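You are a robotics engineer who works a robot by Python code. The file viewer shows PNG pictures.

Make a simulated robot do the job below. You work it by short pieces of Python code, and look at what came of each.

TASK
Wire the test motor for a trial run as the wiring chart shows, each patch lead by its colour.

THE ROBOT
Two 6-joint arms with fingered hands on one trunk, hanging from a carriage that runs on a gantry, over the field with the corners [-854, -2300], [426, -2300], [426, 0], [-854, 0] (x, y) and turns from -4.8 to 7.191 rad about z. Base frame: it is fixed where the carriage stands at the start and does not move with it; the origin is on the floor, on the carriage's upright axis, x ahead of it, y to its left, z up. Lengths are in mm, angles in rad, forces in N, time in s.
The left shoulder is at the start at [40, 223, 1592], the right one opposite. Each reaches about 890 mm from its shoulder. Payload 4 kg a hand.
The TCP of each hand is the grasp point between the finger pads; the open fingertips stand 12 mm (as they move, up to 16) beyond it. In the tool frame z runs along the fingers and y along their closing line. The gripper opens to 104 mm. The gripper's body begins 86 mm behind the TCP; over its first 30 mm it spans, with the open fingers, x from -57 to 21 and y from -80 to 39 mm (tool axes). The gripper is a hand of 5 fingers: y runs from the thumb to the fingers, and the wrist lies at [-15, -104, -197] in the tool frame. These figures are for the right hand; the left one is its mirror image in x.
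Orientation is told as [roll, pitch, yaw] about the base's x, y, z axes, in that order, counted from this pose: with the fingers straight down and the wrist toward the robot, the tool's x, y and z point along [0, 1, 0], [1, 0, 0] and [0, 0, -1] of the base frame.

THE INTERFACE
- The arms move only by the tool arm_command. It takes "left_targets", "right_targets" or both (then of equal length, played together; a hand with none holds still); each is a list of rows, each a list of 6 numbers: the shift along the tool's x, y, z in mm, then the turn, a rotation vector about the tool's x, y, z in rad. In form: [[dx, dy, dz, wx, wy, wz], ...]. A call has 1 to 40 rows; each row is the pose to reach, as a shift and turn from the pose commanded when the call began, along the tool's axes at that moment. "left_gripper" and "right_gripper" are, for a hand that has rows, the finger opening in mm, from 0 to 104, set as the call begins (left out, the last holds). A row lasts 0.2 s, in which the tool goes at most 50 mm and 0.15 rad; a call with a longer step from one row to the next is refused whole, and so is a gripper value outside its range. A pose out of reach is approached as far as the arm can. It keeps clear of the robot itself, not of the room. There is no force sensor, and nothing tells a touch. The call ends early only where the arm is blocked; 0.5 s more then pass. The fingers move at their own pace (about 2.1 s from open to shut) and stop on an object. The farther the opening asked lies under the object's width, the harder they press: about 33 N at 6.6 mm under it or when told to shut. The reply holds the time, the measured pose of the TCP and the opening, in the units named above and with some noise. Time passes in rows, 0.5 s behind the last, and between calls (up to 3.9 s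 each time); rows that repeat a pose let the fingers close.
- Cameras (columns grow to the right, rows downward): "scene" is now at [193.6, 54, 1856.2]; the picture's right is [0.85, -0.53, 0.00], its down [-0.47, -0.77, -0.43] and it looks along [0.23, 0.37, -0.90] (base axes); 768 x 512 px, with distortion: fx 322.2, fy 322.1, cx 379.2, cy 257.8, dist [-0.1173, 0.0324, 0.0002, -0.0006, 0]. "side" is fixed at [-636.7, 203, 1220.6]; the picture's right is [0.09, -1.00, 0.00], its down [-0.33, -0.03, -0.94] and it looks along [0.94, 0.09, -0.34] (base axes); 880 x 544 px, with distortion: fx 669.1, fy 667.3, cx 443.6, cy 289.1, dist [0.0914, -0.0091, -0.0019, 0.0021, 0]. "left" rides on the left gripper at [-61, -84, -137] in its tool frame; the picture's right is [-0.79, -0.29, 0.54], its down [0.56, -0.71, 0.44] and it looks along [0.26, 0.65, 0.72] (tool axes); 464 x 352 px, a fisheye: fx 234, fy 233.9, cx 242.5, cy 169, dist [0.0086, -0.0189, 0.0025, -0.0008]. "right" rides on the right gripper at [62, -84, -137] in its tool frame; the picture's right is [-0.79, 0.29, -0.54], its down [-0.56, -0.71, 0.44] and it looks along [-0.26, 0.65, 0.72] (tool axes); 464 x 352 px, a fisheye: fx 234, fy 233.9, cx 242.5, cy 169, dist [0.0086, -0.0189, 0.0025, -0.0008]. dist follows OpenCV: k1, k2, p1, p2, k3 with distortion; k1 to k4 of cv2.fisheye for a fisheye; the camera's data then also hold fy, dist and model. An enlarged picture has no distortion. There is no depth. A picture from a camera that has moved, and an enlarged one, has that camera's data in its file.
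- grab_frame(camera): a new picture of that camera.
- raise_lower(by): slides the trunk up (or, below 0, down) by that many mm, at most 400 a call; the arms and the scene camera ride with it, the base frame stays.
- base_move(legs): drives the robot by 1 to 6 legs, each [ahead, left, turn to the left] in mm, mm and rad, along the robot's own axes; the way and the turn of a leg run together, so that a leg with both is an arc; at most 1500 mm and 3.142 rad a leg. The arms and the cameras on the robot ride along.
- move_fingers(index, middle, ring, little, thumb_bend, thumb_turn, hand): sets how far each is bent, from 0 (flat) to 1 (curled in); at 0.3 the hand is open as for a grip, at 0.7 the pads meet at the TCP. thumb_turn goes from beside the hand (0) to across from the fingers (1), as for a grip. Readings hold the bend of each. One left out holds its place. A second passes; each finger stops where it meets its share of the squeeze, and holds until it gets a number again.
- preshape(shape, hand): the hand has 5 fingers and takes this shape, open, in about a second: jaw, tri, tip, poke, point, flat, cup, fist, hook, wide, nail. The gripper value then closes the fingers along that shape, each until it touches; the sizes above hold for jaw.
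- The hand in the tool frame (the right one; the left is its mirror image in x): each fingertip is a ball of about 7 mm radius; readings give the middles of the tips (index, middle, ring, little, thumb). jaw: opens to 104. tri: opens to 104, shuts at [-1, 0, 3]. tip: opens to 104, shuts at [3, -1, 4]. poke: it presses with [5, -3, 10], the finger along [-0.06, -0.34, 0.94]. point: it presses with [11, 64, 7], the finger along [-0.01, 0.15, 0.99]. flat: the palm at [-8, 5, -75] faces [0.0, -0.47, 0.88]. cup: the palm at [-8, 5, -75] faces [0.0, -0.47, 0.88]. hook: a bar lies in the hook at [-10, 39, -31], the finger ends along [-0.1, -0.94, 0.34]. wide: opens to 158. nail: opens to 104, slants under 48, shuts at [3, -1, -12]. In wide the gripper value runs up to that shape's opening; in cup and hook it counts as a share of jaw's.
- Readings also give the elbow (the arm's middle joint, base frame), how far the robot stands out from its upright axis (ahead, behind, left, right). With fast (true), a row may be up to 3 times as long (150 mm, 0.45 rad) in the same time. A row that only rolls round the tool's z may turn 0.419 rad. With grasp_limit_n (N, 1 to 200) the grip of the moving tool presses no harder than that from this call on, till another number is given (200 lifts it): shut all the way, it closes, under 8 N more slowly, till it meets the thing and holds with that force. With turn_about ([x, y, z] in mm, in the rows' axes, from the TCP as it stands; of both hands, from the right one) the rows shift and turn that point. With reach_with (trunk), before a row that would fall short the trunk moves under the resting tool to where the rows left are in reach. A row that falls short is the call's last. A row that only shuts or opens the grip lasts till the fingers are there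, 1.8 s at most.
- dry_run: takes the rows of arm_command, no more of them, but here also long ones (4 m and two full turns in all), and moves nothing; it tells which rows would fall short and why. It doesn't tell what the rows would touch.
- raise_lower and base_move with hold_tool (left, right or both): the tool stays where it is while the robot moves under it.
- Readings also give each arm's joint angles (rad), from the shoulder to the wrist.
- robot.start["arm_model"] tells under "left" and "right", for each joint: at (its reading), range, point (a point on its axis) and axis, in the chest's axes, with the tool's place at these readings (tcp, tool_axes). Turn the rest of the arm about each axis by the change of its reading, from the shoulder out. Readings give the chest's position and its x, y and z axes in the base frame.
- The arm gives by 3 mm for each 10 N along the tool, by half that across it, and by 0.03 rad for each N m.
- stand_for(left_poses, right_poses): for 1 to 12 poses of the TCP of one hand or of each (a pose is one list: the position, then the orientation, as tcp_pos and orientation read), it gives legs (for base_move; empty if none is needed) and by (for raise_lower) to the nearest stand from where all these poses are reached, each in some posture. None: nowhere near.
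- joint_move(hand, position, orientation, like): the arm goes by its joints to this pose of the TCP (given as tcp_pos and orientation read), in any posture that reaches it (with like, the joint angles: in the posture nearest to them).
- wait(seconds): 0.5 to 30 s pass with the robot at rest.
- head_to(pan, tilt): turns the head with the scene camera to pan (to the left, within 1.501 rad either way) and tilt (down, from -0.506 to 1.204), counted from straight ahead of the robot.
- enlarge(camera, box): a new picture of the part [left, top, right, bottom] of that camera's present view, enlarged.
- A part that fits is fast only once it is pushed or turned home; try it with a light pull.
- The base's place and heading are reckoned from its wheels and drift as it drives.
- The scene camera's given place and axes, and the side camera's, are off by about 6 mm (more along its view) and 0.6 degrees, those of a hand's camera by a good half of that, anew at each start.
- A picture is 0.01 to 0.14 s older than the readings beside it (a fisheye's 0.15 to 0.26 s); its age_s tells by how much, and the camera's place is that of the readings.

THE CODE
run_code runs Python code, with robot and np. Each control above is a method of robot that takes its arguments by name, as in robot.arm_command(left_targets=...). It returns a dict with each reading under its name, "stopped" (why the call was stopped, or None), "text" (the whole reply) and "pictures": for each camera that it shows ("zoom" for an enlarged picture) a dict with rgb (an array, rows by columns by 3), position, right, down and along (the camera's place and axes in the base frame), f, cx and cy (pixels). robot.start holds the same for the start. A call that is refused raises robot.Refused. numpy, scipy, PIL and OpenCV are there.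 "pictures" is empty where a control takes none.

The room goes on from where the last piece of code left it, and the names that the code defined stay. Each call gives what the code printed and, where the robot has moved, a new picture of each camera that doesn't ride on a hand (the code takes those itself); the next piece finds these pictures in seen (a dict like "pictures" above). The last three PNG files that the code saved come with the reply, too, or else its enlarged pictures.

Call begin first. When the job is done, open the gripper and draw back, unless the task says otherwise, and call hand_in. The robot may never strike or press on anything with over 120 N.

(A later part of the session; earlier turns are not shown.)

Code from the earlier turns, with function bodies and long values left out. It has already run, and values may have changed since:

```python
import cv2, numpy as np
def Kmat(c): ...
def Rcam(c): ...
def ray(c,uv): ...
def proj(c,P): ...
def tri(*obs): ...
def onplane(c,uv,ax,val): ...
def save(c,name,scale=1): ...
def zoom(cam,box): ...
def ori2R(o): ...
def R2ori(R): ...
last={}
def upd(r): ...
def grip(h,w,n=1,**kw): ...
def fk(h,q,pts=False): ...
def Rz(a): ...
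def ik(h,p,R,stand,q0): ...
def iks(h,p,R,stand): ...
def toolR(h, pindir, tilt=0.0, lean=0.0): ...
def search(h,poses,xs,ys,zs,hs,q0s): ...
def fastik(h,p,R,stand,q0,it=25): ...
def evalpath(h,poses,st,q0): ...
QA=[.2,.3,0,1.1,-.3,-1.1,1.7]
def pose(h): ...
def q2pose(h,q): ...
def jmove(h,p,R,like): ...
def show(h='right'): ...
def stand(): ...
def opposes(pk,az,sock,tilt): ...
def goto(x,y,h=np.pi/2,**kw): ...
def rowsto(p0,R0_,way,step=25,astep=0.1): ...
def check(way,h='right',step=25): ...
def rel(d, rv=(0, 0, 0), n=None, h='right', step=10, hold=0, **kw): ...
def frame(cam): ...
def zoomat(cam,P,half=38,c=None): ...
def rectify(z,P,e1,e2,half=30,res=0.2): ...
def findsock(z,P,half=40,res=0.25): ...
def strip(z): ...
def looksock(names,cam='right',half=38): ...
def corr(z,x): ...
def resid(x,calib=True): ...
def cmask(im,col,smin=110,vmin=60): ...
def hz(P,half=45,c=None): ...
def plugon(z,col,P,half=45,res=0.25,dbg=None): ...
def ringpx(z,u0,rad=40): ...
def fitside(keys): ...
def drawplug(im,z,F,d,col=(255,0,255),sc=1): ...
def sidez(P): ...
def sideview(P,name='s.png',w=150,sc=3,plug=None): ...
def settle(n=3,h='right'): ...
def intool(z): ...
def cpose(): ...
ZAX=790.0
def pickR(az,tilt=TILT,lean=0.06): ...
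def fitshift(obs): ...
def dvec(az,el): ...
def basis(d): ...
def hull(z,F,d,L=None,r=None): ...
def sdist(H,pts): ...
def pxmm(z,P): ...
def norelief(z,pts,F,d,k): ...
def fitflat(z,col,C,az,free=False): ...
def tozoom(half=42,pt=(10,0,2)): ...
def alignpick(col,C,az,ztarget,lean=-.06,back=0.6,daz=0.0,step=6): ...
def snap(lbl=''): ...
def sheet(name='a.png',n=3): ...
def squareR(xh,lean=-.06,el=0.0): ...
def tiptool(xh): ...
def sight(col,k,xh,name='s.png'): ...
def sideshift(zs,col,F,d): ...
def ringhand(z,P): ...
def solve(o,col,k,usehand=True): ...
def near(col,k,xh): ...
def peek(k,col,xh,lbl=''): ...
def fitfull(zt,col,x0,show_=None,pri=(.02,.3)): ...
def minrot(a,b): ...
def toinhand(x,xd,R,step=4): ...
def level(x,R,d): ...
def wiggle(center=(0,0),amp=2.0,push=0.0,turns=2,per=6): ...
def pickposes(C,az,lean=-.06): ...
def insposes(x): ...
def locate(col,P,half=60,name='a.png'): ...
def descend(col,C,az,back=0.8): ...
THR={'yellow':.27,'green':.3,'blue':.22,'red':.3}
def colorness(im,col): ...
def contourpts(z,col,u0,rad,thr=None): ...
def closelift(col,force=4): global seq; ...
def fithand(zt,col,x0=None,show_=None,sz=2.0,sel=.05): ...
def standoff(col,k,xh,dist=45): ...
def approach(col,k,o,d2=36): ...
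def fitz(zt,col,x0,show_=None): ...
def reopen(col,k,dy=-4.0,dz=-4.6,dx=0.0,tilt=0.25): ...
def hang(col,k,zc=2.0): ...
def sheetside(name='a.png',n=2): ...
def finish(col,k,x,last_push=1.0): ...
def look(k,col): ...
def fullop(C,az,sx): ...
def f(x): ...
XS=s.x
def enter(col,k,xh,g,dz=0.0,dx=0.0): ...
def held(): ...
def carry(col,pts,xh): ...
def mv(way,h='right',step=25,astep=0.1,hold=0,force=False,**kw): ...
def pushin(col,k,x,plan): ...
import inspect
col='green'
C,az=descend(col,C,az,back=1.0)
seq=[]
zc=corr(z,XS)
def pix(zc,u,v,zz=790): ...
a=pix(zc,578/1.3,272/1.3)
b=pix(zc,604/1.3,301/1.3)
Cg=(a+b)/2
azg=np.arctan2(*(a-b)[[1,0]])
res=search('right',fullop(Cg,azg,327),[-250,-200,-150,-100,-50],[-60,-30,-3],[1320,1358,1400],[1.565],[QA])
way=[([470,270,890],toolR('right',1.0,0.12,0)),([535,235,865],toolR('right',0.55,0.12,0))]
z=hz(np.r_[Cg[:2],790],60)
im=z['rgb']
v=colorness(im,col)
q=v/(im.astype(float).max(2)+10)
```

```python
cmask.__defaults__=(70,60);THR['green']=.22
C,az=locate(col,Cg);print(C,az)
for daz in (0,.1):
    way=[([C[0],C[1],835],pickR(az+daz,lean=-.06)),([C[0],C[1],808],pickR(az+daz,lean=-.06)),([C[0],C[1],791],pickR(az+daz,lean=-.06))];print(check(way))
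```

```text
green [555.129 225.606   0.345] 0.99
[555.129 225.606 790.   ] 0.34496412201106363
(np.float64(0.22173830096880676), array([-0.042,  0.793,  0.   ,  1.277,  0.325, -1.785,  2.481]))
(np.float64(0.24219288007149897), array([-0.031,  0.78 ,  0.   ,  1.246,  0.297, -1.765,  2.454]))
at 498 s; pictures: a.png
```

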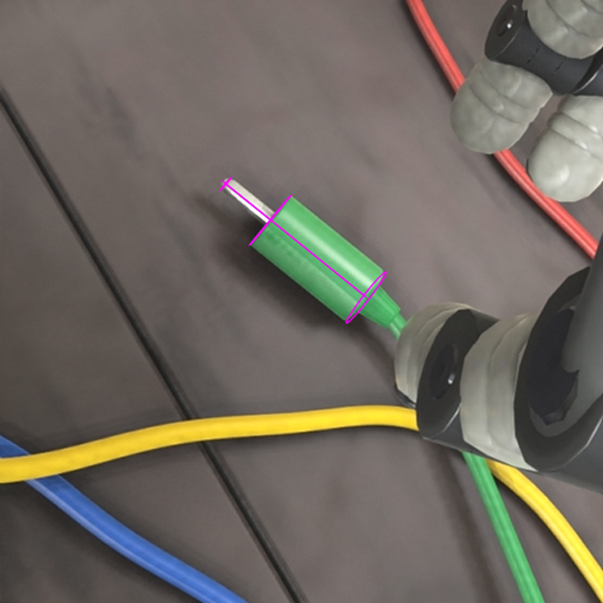

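```python
grip('right',25)
mv([([C[0],C[1],835],pickR(az,lean=-.06)),([C[0],C[1],808],pickR(az,lean=-.06))],step=15,astep=.09,hold=1);upd(robot.wait(seconds=.5))
C,az=descend(col,C,az,back=1.0);print(C,az)
```

```text
plug [554.666 224.751   0.337] 0.8 move [-1.558 -2.186 -7.702]
plug [553.172 225.24    0.337] 0.81 move [ 0.102  0.098 -7.463]
tcp [552.687 224.573 793.632] plug centre: along 1.3 across -0.8 0.87
[554.141 224.265 790.   ] 0.33897881079558917
at 503 s; pictures: scene, side, b.png, s.png
```

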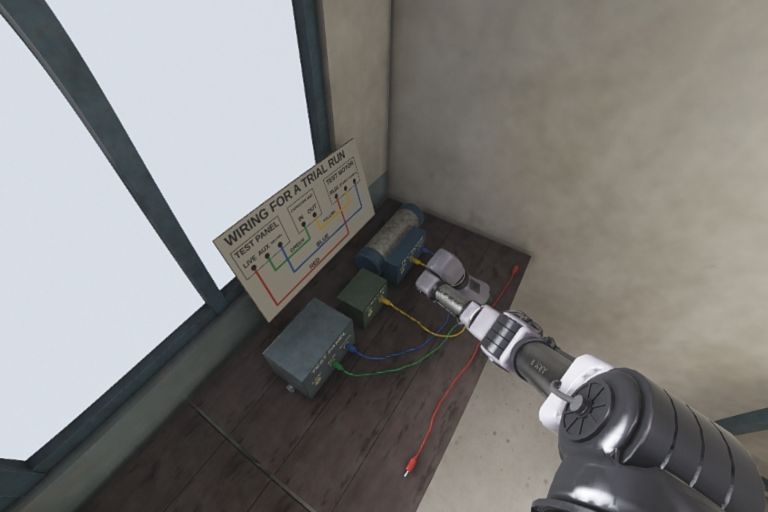

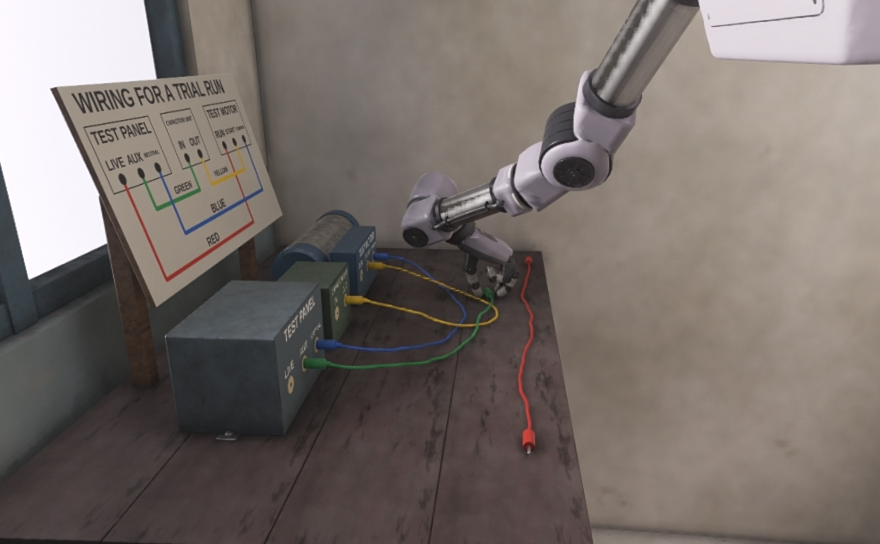

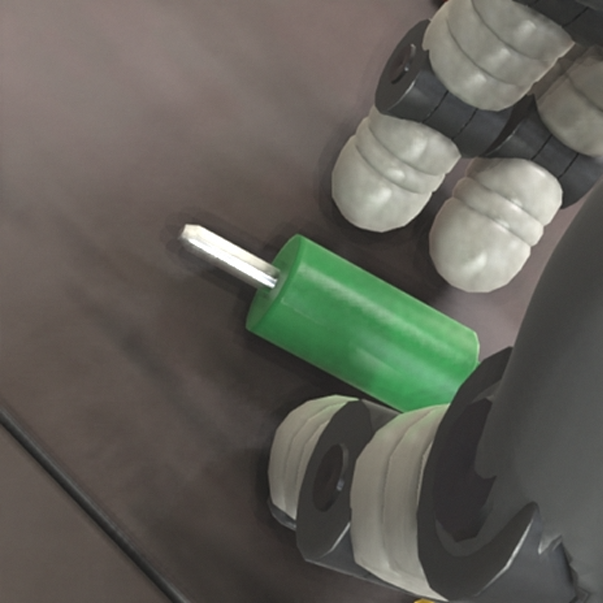

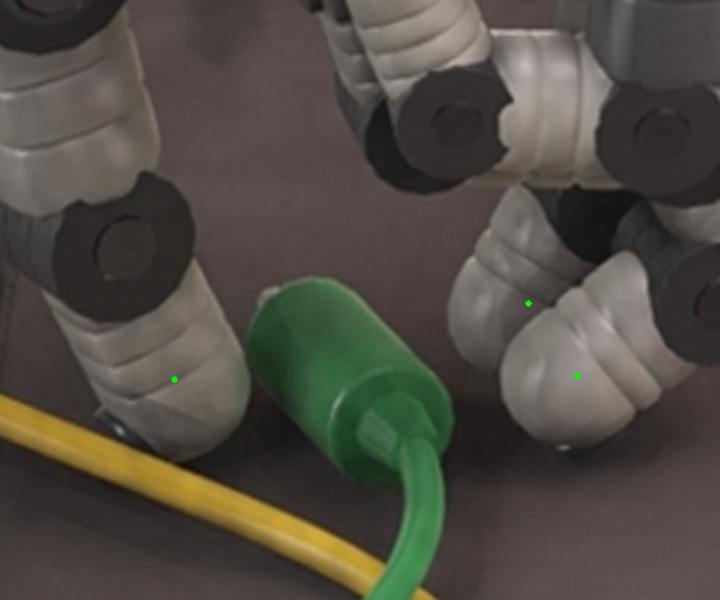

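```python
d=dvec(az,0);rel(d*.4+[0,0,-.7],n=1);upd(robot.wait(seconds=.5));print(cpose()[0])
xh=closelift(col);print(held());sheet(n=2)
```

```text
[554.065 225.747 792.269]
(array([12.425, -0.596,  6.128, -0.026,  0.091]), 308) 4.8
[11.908 -0.84   7.05  -0.051  0.1  ] 311 4.7 [  5.6   9.1   5.2  -9.3  11.5   4.5  -1.4 -13.5   2.8] [554.521 225.541 801.659]
23.8
at 508 s; pictures: scene, side, b.png, a.png
```

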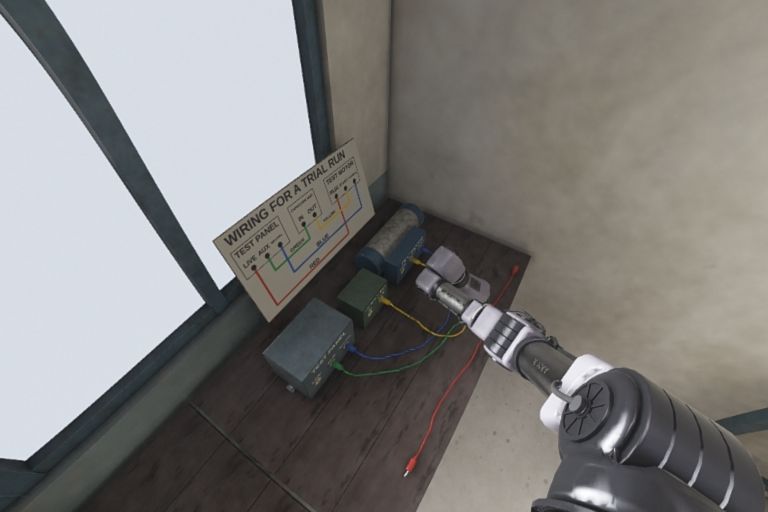

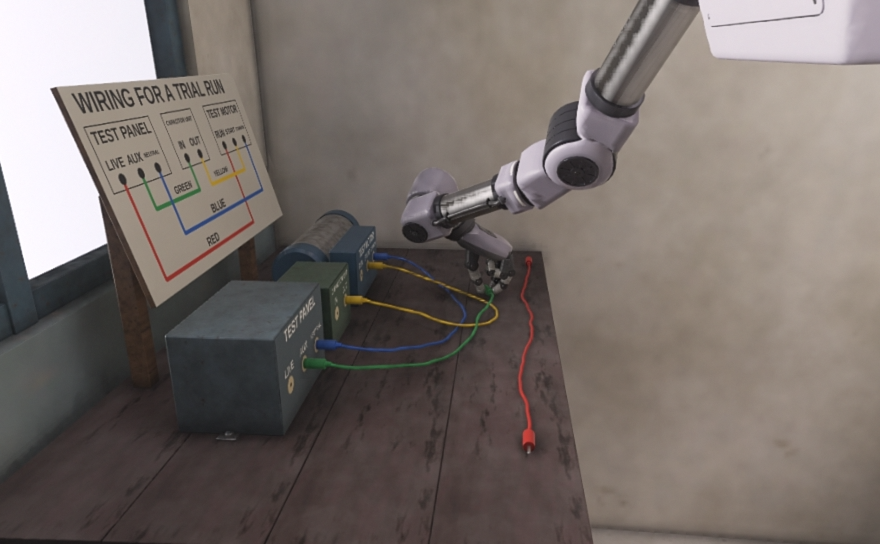

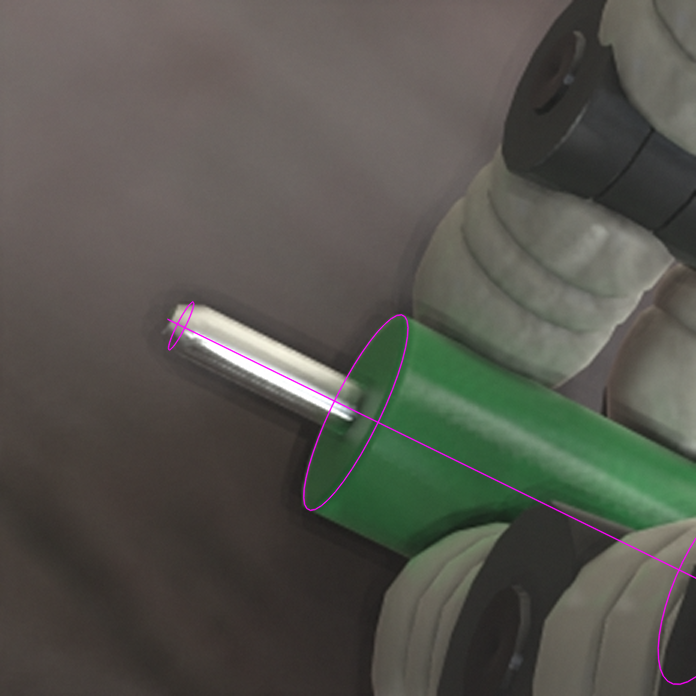

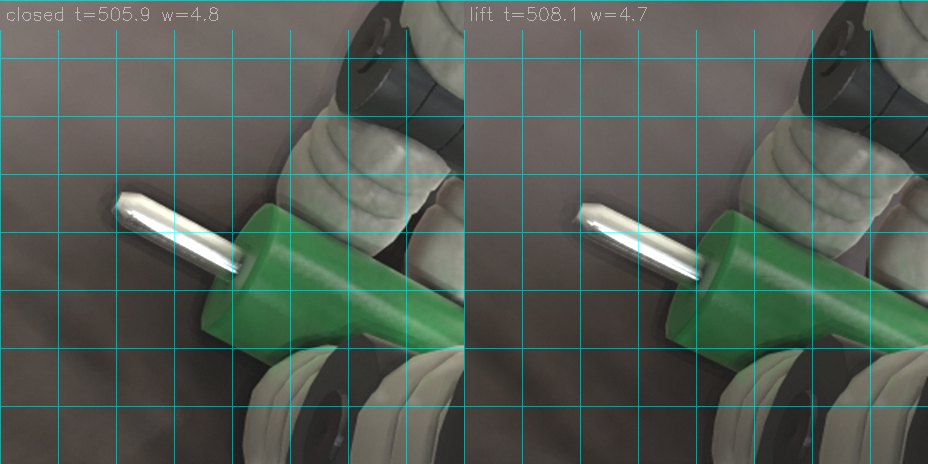

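```python
seq=seq[-1:]
for i in range(2):
    upd(robot.wait(seconds=2));zt=snap('w');print(fithand(zt,col),held(),np.array(last['right_fingertips'])[[0,1,4]].ravel())
sheet(n=3);sideview(cpose()[0],w=120)
```

```text
(array([12.27 , -0.71 ,  7.111, -0.021,  0.116]), 305) 25.0 [  5.6   9.1   5.2 -10.2  10.9   4.1   0.3 -15.    4.8]
(array([11.946, -1.091,  6.989, -0.052,  0.103]), 307) 25.65 [  5.6   9.1   5.2 -10.1  11.6   4.4  -1.2 -15.3   4.2]
at 512 s; pictures: scene, side, a.png, s.png
```

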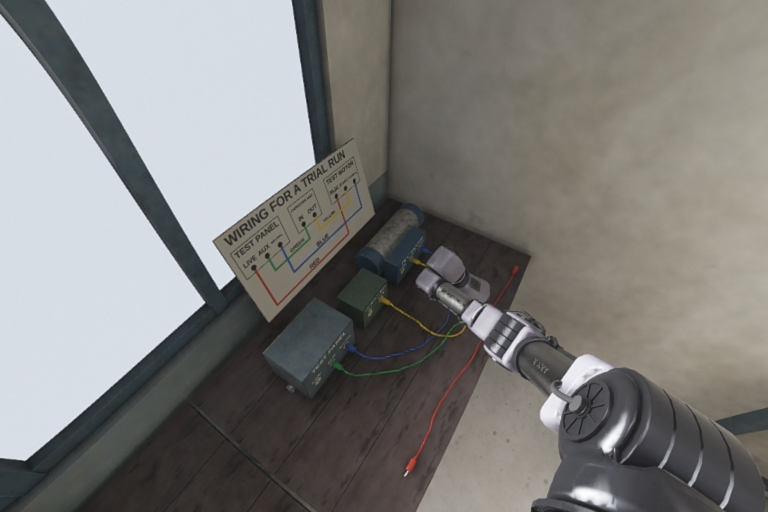

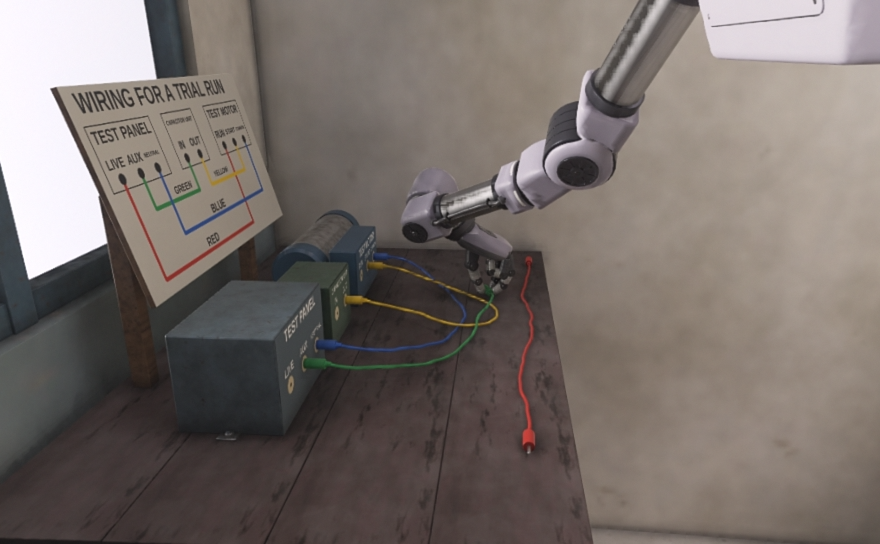

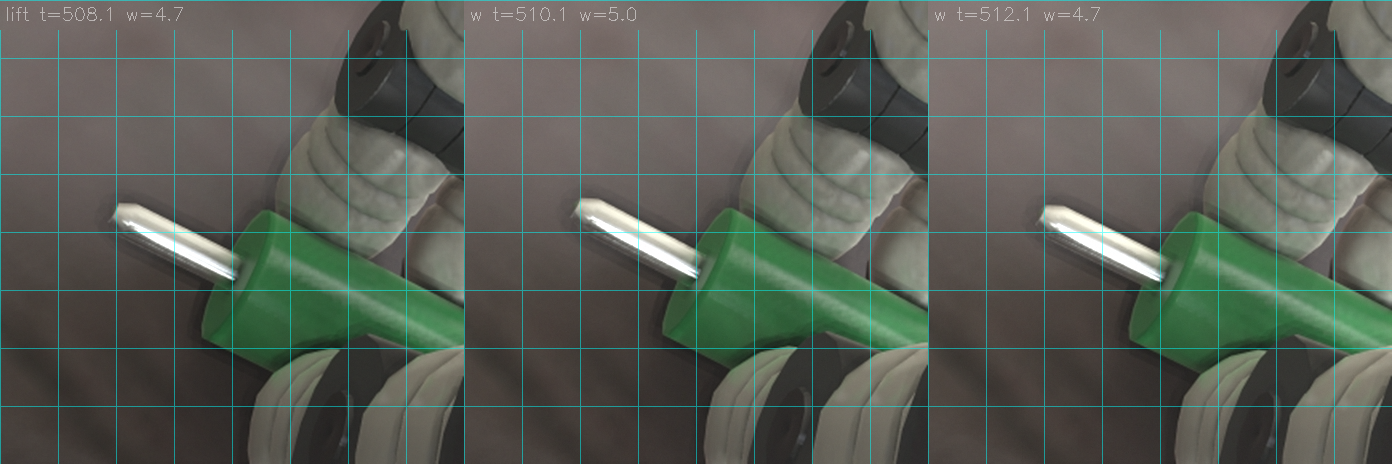

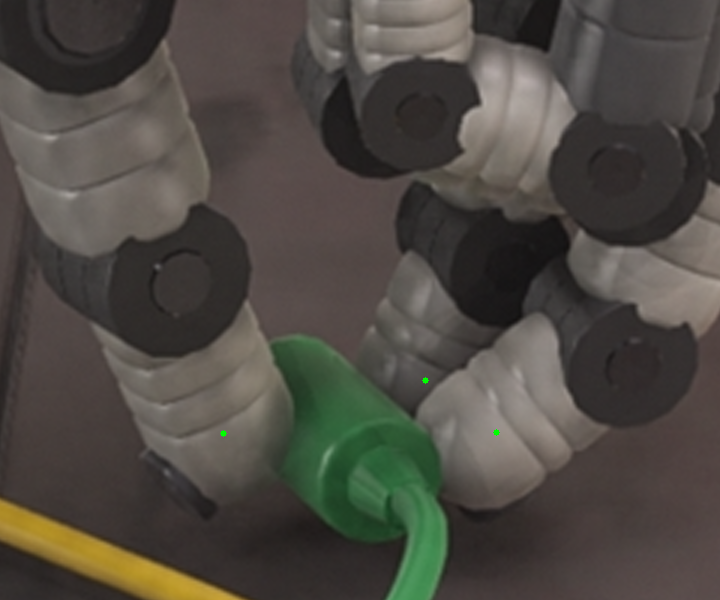

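```python
rel([0,0,-9],step=3);upd(robot.wait(seconds=.5));grip('right',25);rel([0,0,1.5],n=1);upd(robot.wait(seconds=.5))
C,az=alignpick(col,C,az,792.6,back=1.5)
z,zt,p,R=tozoom(50);x,q=fitflat(z,col,C,az);e=np.r_[x[:2],ZAX]-p;d=dvec(x[2],0);print('tcp',p,'plug centre: along %.1f across %.1f'%(e@d,e@np.cross([0,0,1],d)),q)
save(z,'b.png',1.3);sideview(C,w=120)
```

```text
plug [551.089 226.609   0.674] 0.26 move [-3.974 -0.31  -2.642]
tcp [548.74  226.523 791.969] plug centre: along 2.3 across 4.1 0.88
at 518 s; pictures: scene, side, b.png, s.png
```

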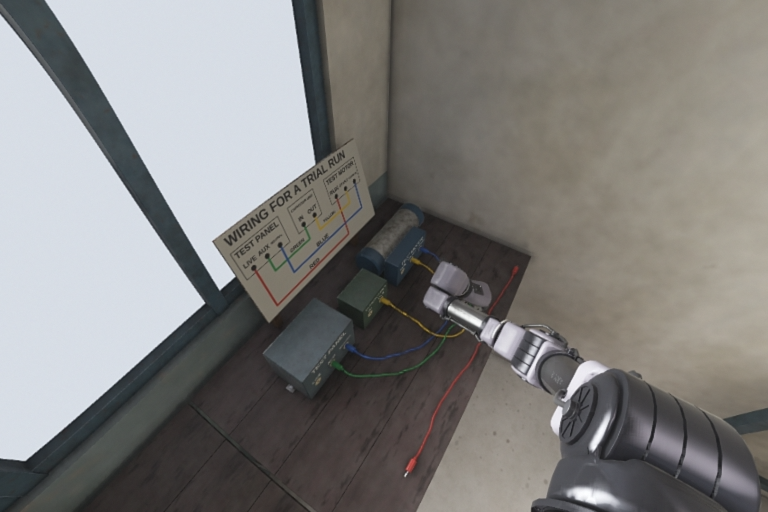

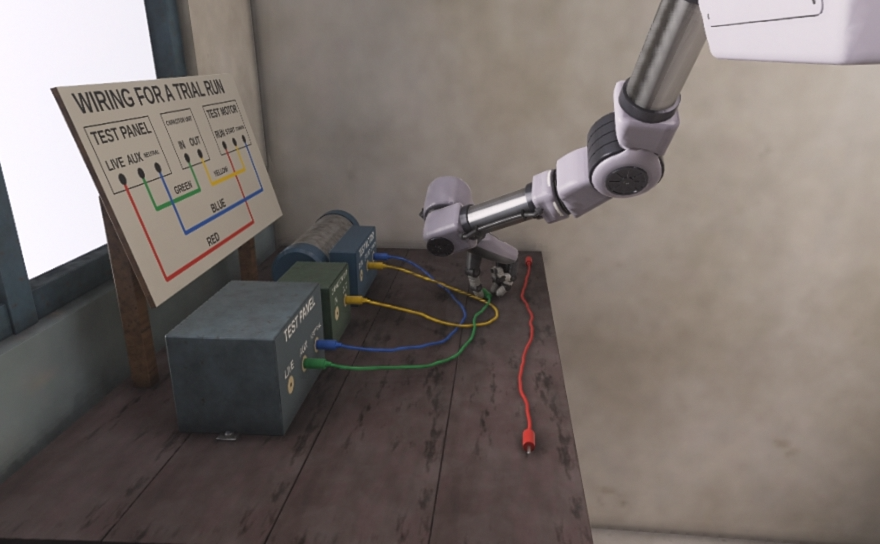

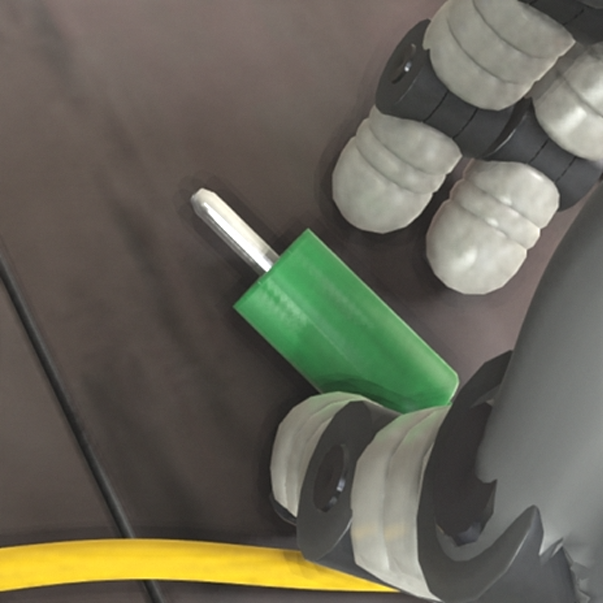

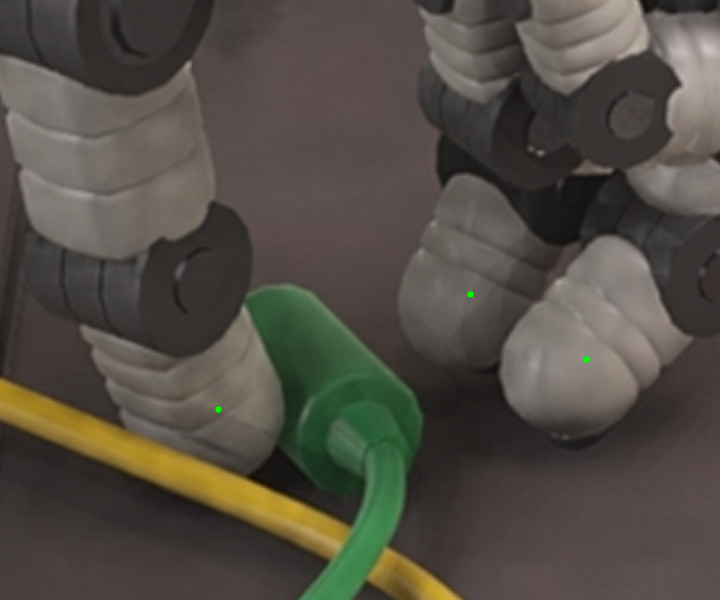

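```python
C=np.r_[x[:2],ZAX];az=x[2];print(C,az)
def state(col,C,az):
    z,zt,p,R=tozoom(50);x,q=fitflat(z,col,C,az);e=np.r_[x[:2],ZAX]-p;d=dvec(x[2],0);print('tcp',p,'plug centre: along %.1f across %.1f'%(e@d,e@np.cross([0,0,1],d)),'az',x[2],'hand az',np.arctan2(R[1,0],R[0,0]),q)
    save(z,'b.png',1.3);sideview(C,w=120);return np.r_[x[:2],ZAX],x[2]
rel([0,0,1.5],n=1)
C,az=alignpick(col,C,az,793,back=1.5)
upd(robot.wait(seconds=.5));C,az=state(col,C,az)
```

```text
[549.488 231.111 790.   ] 0.35085865540648703
plug [550.394 229.673   0.358] 0.92 move [-0.4    4.394 -0.157]
tcp [548.023 229.09  793.829] plug centre: along 1.3 across 1.3 az 0.37442780129503783 hand az 0.3655381034486944 0.81
at 521 s; pictures: scene, side, b.png, s.png
```

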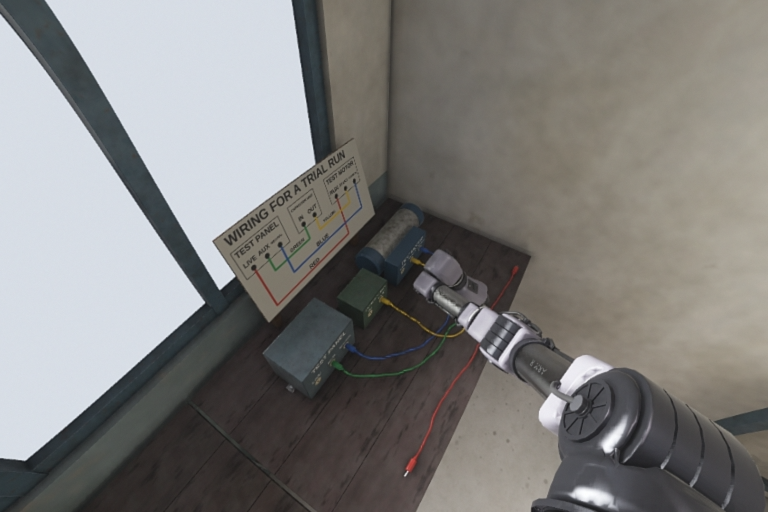

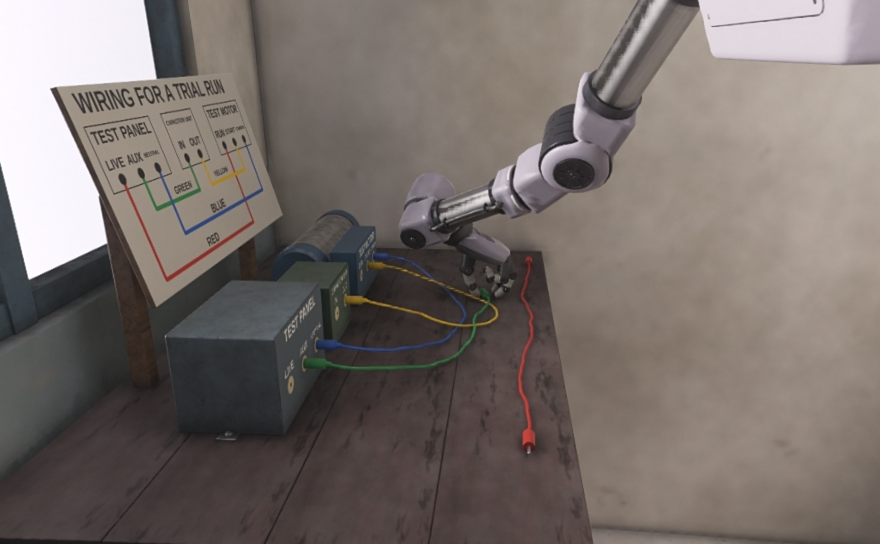

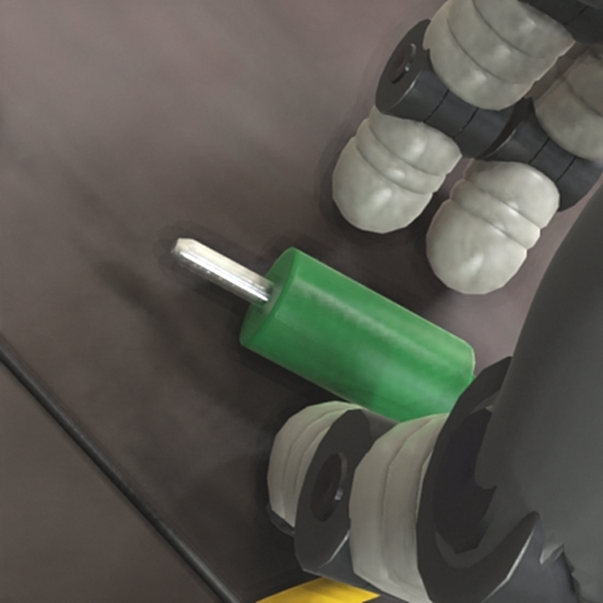

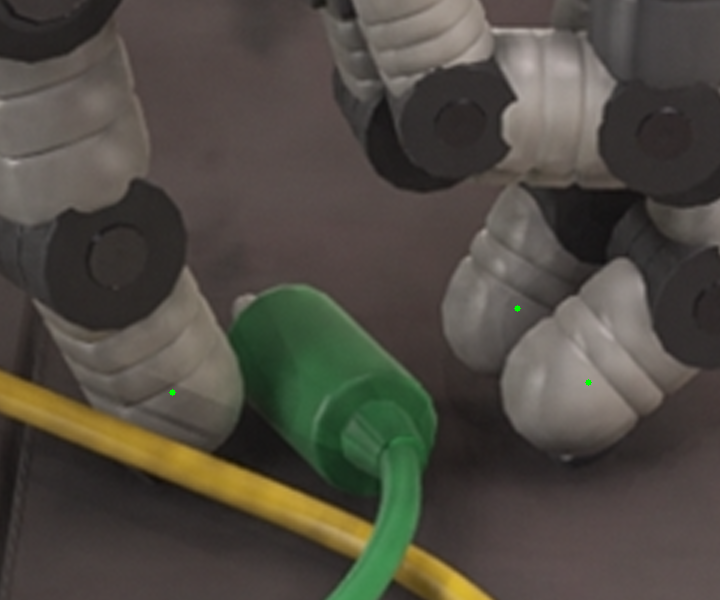

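```python
d=dvec(az,0);n_=np.cross([0,0,1],d);rel(n_*.8+[0,0,-1.1],n=1);upd(robot.wait(seconds=.5));print(cpose()[0])
xh=closelift(col);print(held())
for i in range(2):
    upd(robot.wait(seconds=.7));zt=snap('w');print(fithand(zt,col),held(),np.array(last['right_fingertips'])[[0,1,4]].ravel())
sheet(n=4)
```

```text
[548.294 230.703 793.196]
(array([13.026, -0.475,  6.218,  0.024,  0.091]), 311) 5.4
[12.997 -0.181  6.535  0.043  0.068] 316 5.3 [  6.6  10.    4.6  -9.3   8.8   4.   -0.2 -14.9   4.2] [547.85  230.969 800.786]
24.3
(array([12.889, -0.255,  6.257,  0.038,  0.072]), 315) 24.3 [  6.6  10.    4.6  -9.9   8.6   5.   -0.7 -15.    3.5]
(array([12.944, -0.35 ,  6.103,  0.038,  0.074]), 316) 24.3 [  6.6  10.    4.6  -9.9   8.6   5.   -0.7 -15.    3.5]
at 528 s; pictures: scene, side, b.png, a.png
```

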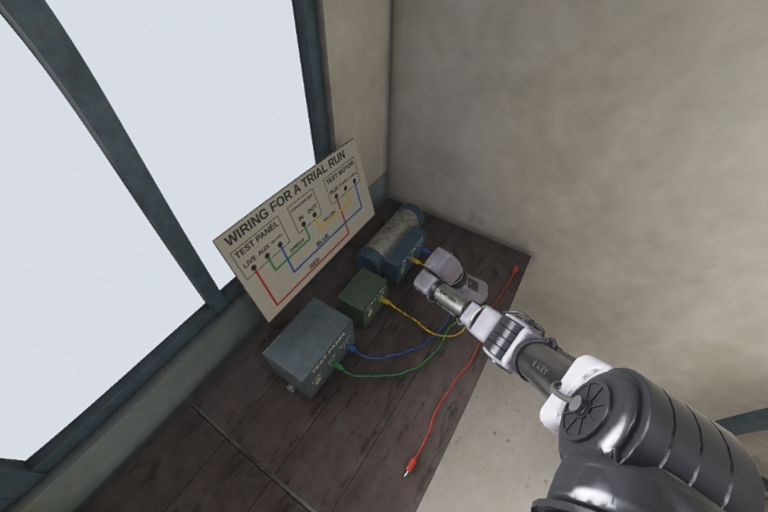

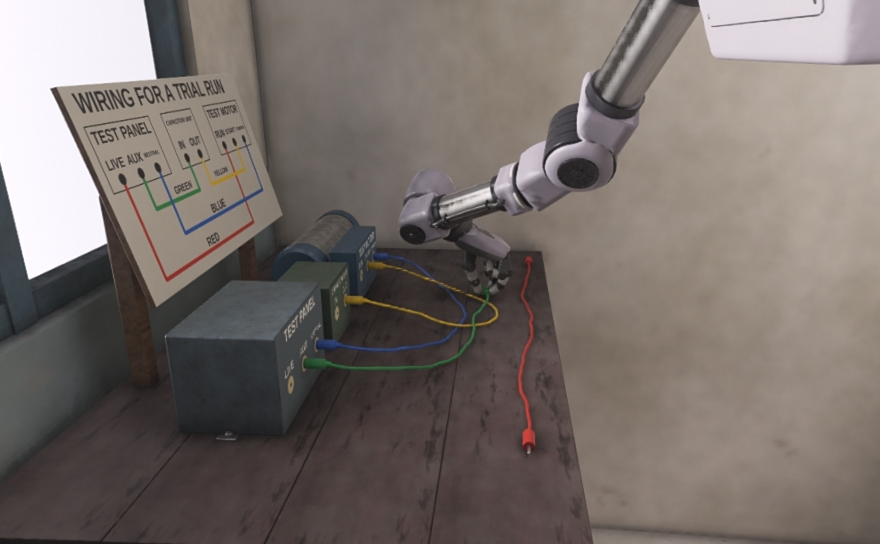

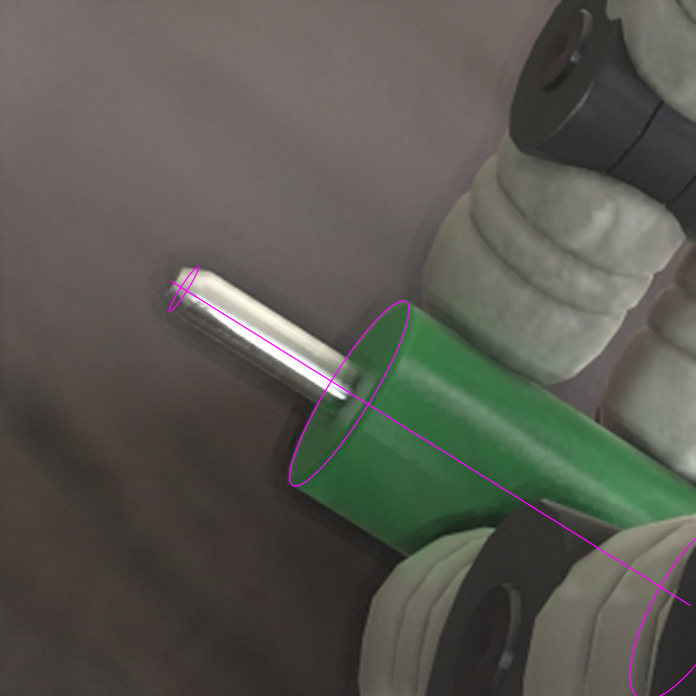

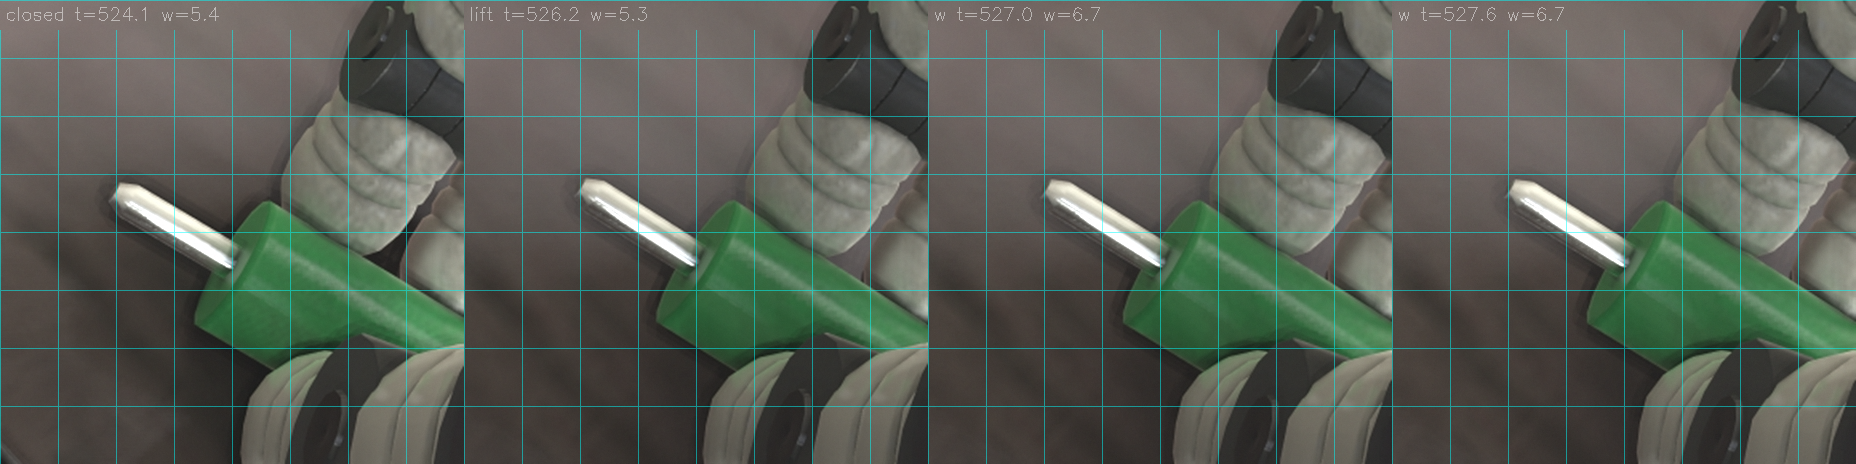

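```python
k='IN';seq=[]
xh=carry(col,[([540,230,822],0.45),([500,245,830],.8),([440,262,833],1.1),([380,280,835],1.35)],xh)
sheet(n=4)
```

```text
[12.732 -0.048  6.584  0.034  0.066] 323 24.3
[13.011 -0.546  5.801  0.033  0.059] 286 24.3
[13.106 -0.414  6.129  0.044  0.078] 322 23.7
[12.966 -0.12   6.641  0.047  0.08 ] 322 23.8
at 533 s; pictures: scene, side, a.png
```

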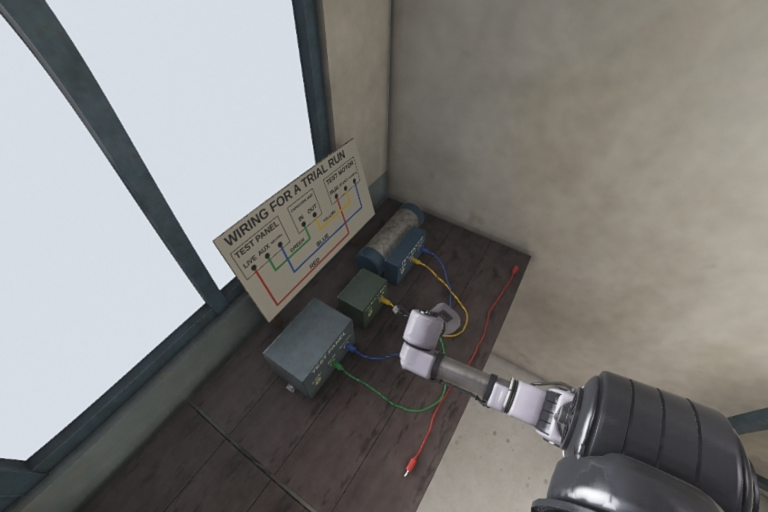

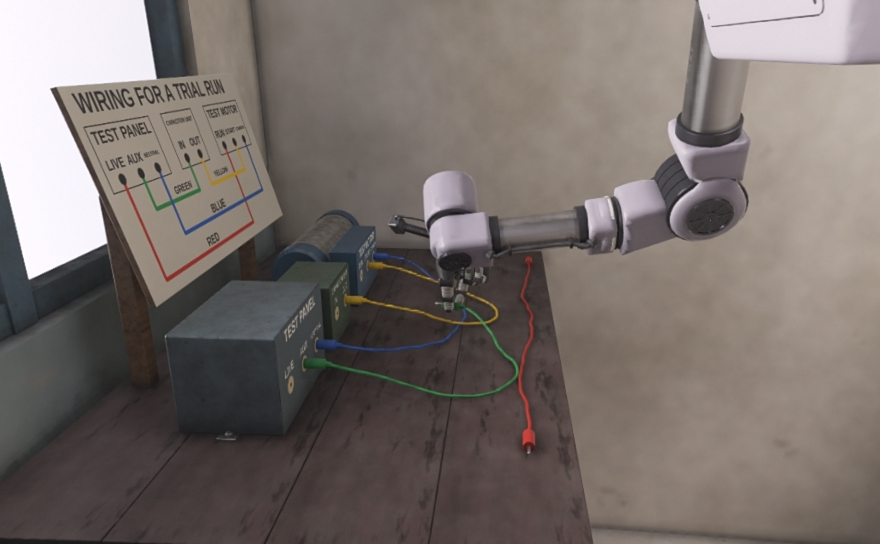

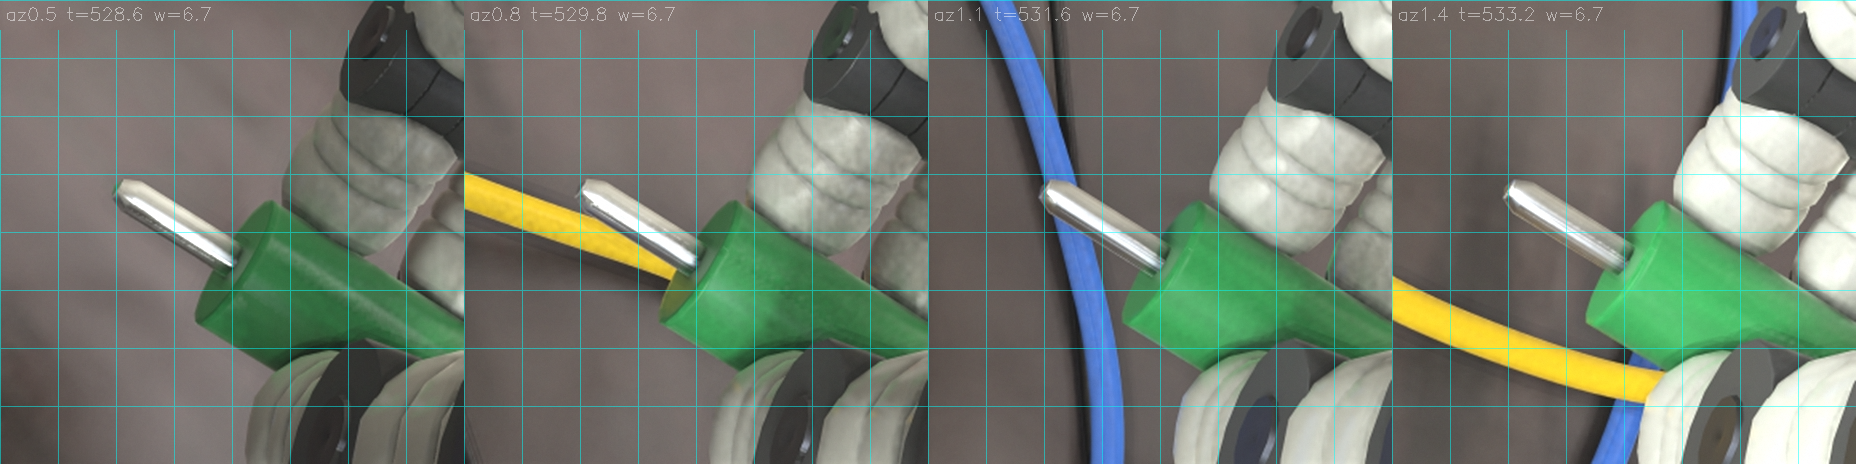

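```python
seq=[];THR['green']=.3
xh=carry(col,[([347,328,840],1.5),([327,374,834],np.pi/2)],xh)
xh,n=fithand(snap(),col);print(xh,n)
o=standoff(col,k,xh,42)
```

```text
[12.399  0.542  8.222  0.058  0.099] 316 23.8
[12.26   0.687  8.431  0.05   0.088] 304 23.8
[12.24   0.731  8.503  0.051  0.091] 299
in hand [12.225  0.787  8.583  0.054  0.091] 292 w 6.7 tip [327.533 418.352 829.529] dir [0.007 1.    0.003] t 537.6
side shift [-0.39  -1.783] 68 tip [326.073 418.476 831.935] [0.2, 0.2] side dz -1.10 gap 40.91
sock [327.375 460.024 832.456] [0.4, 0.4] area ratio 0.99 S-T [ 1.302 41.547  0.522]
at 538 s; pictures: scene, side, s.png, b.png
```

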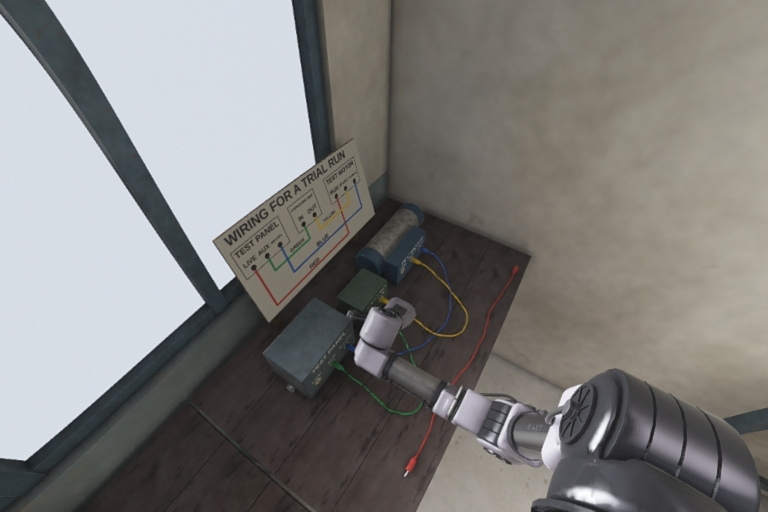

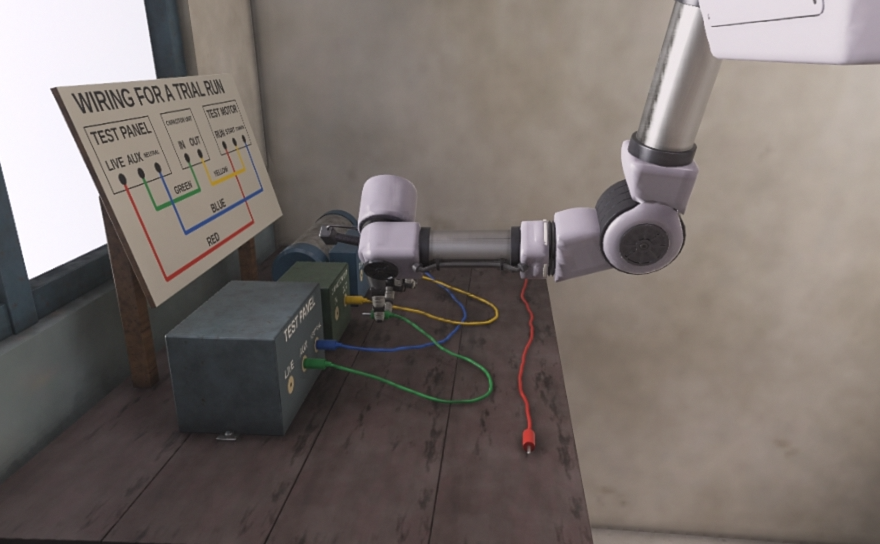

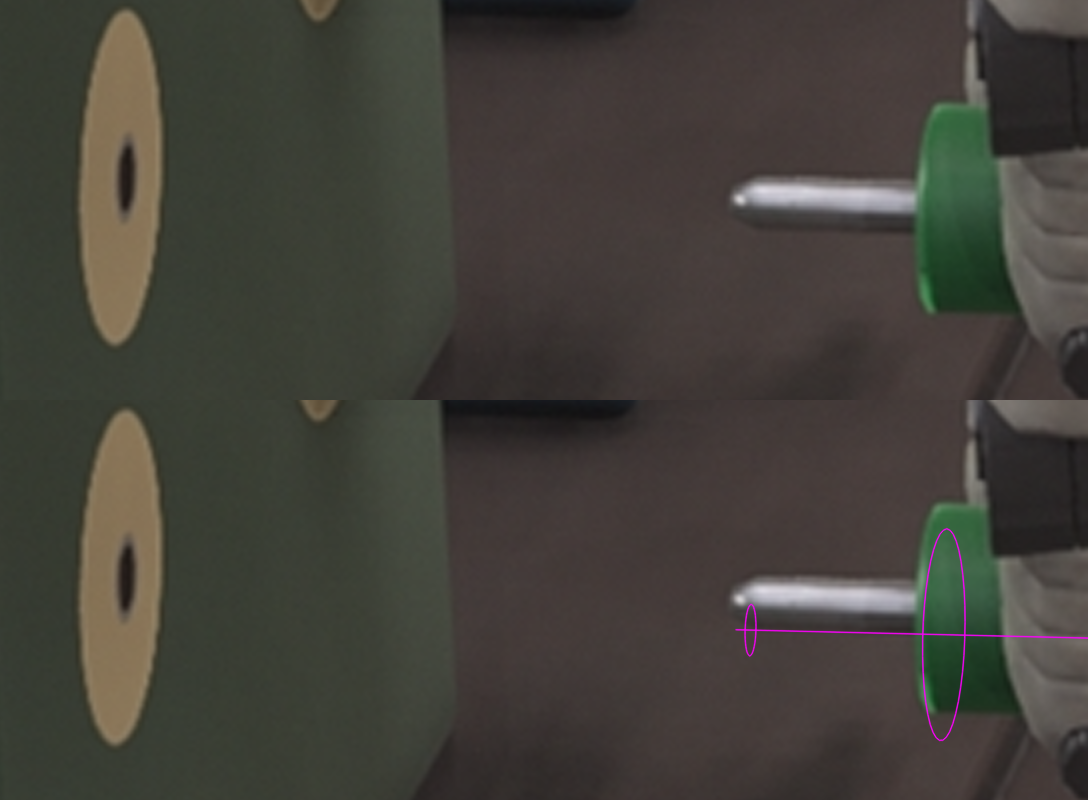

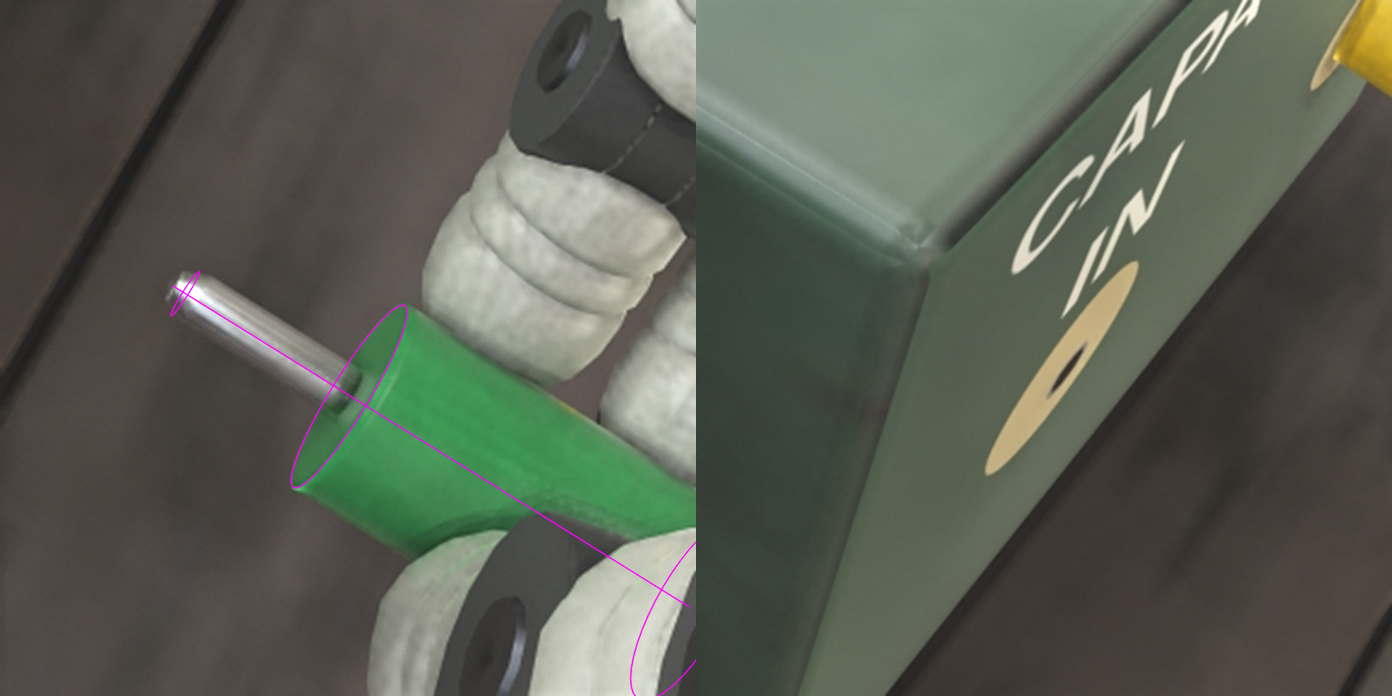

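```python
e=o['S']-o['Tt'];rel([e[0],e[1]-3.8,e[2]],step=8);upd(robot.wait(seconds=.5));seq=[];g,dz=peek(k,col,o['xh'],'near');sheet(n=1)
```

```text
near face gap 17.6  face dz 0.49 54 w 6.7 tcp [327.244 427.28  838.709] t 539.6
at 540 s; pictures: scene, side, a.png
```

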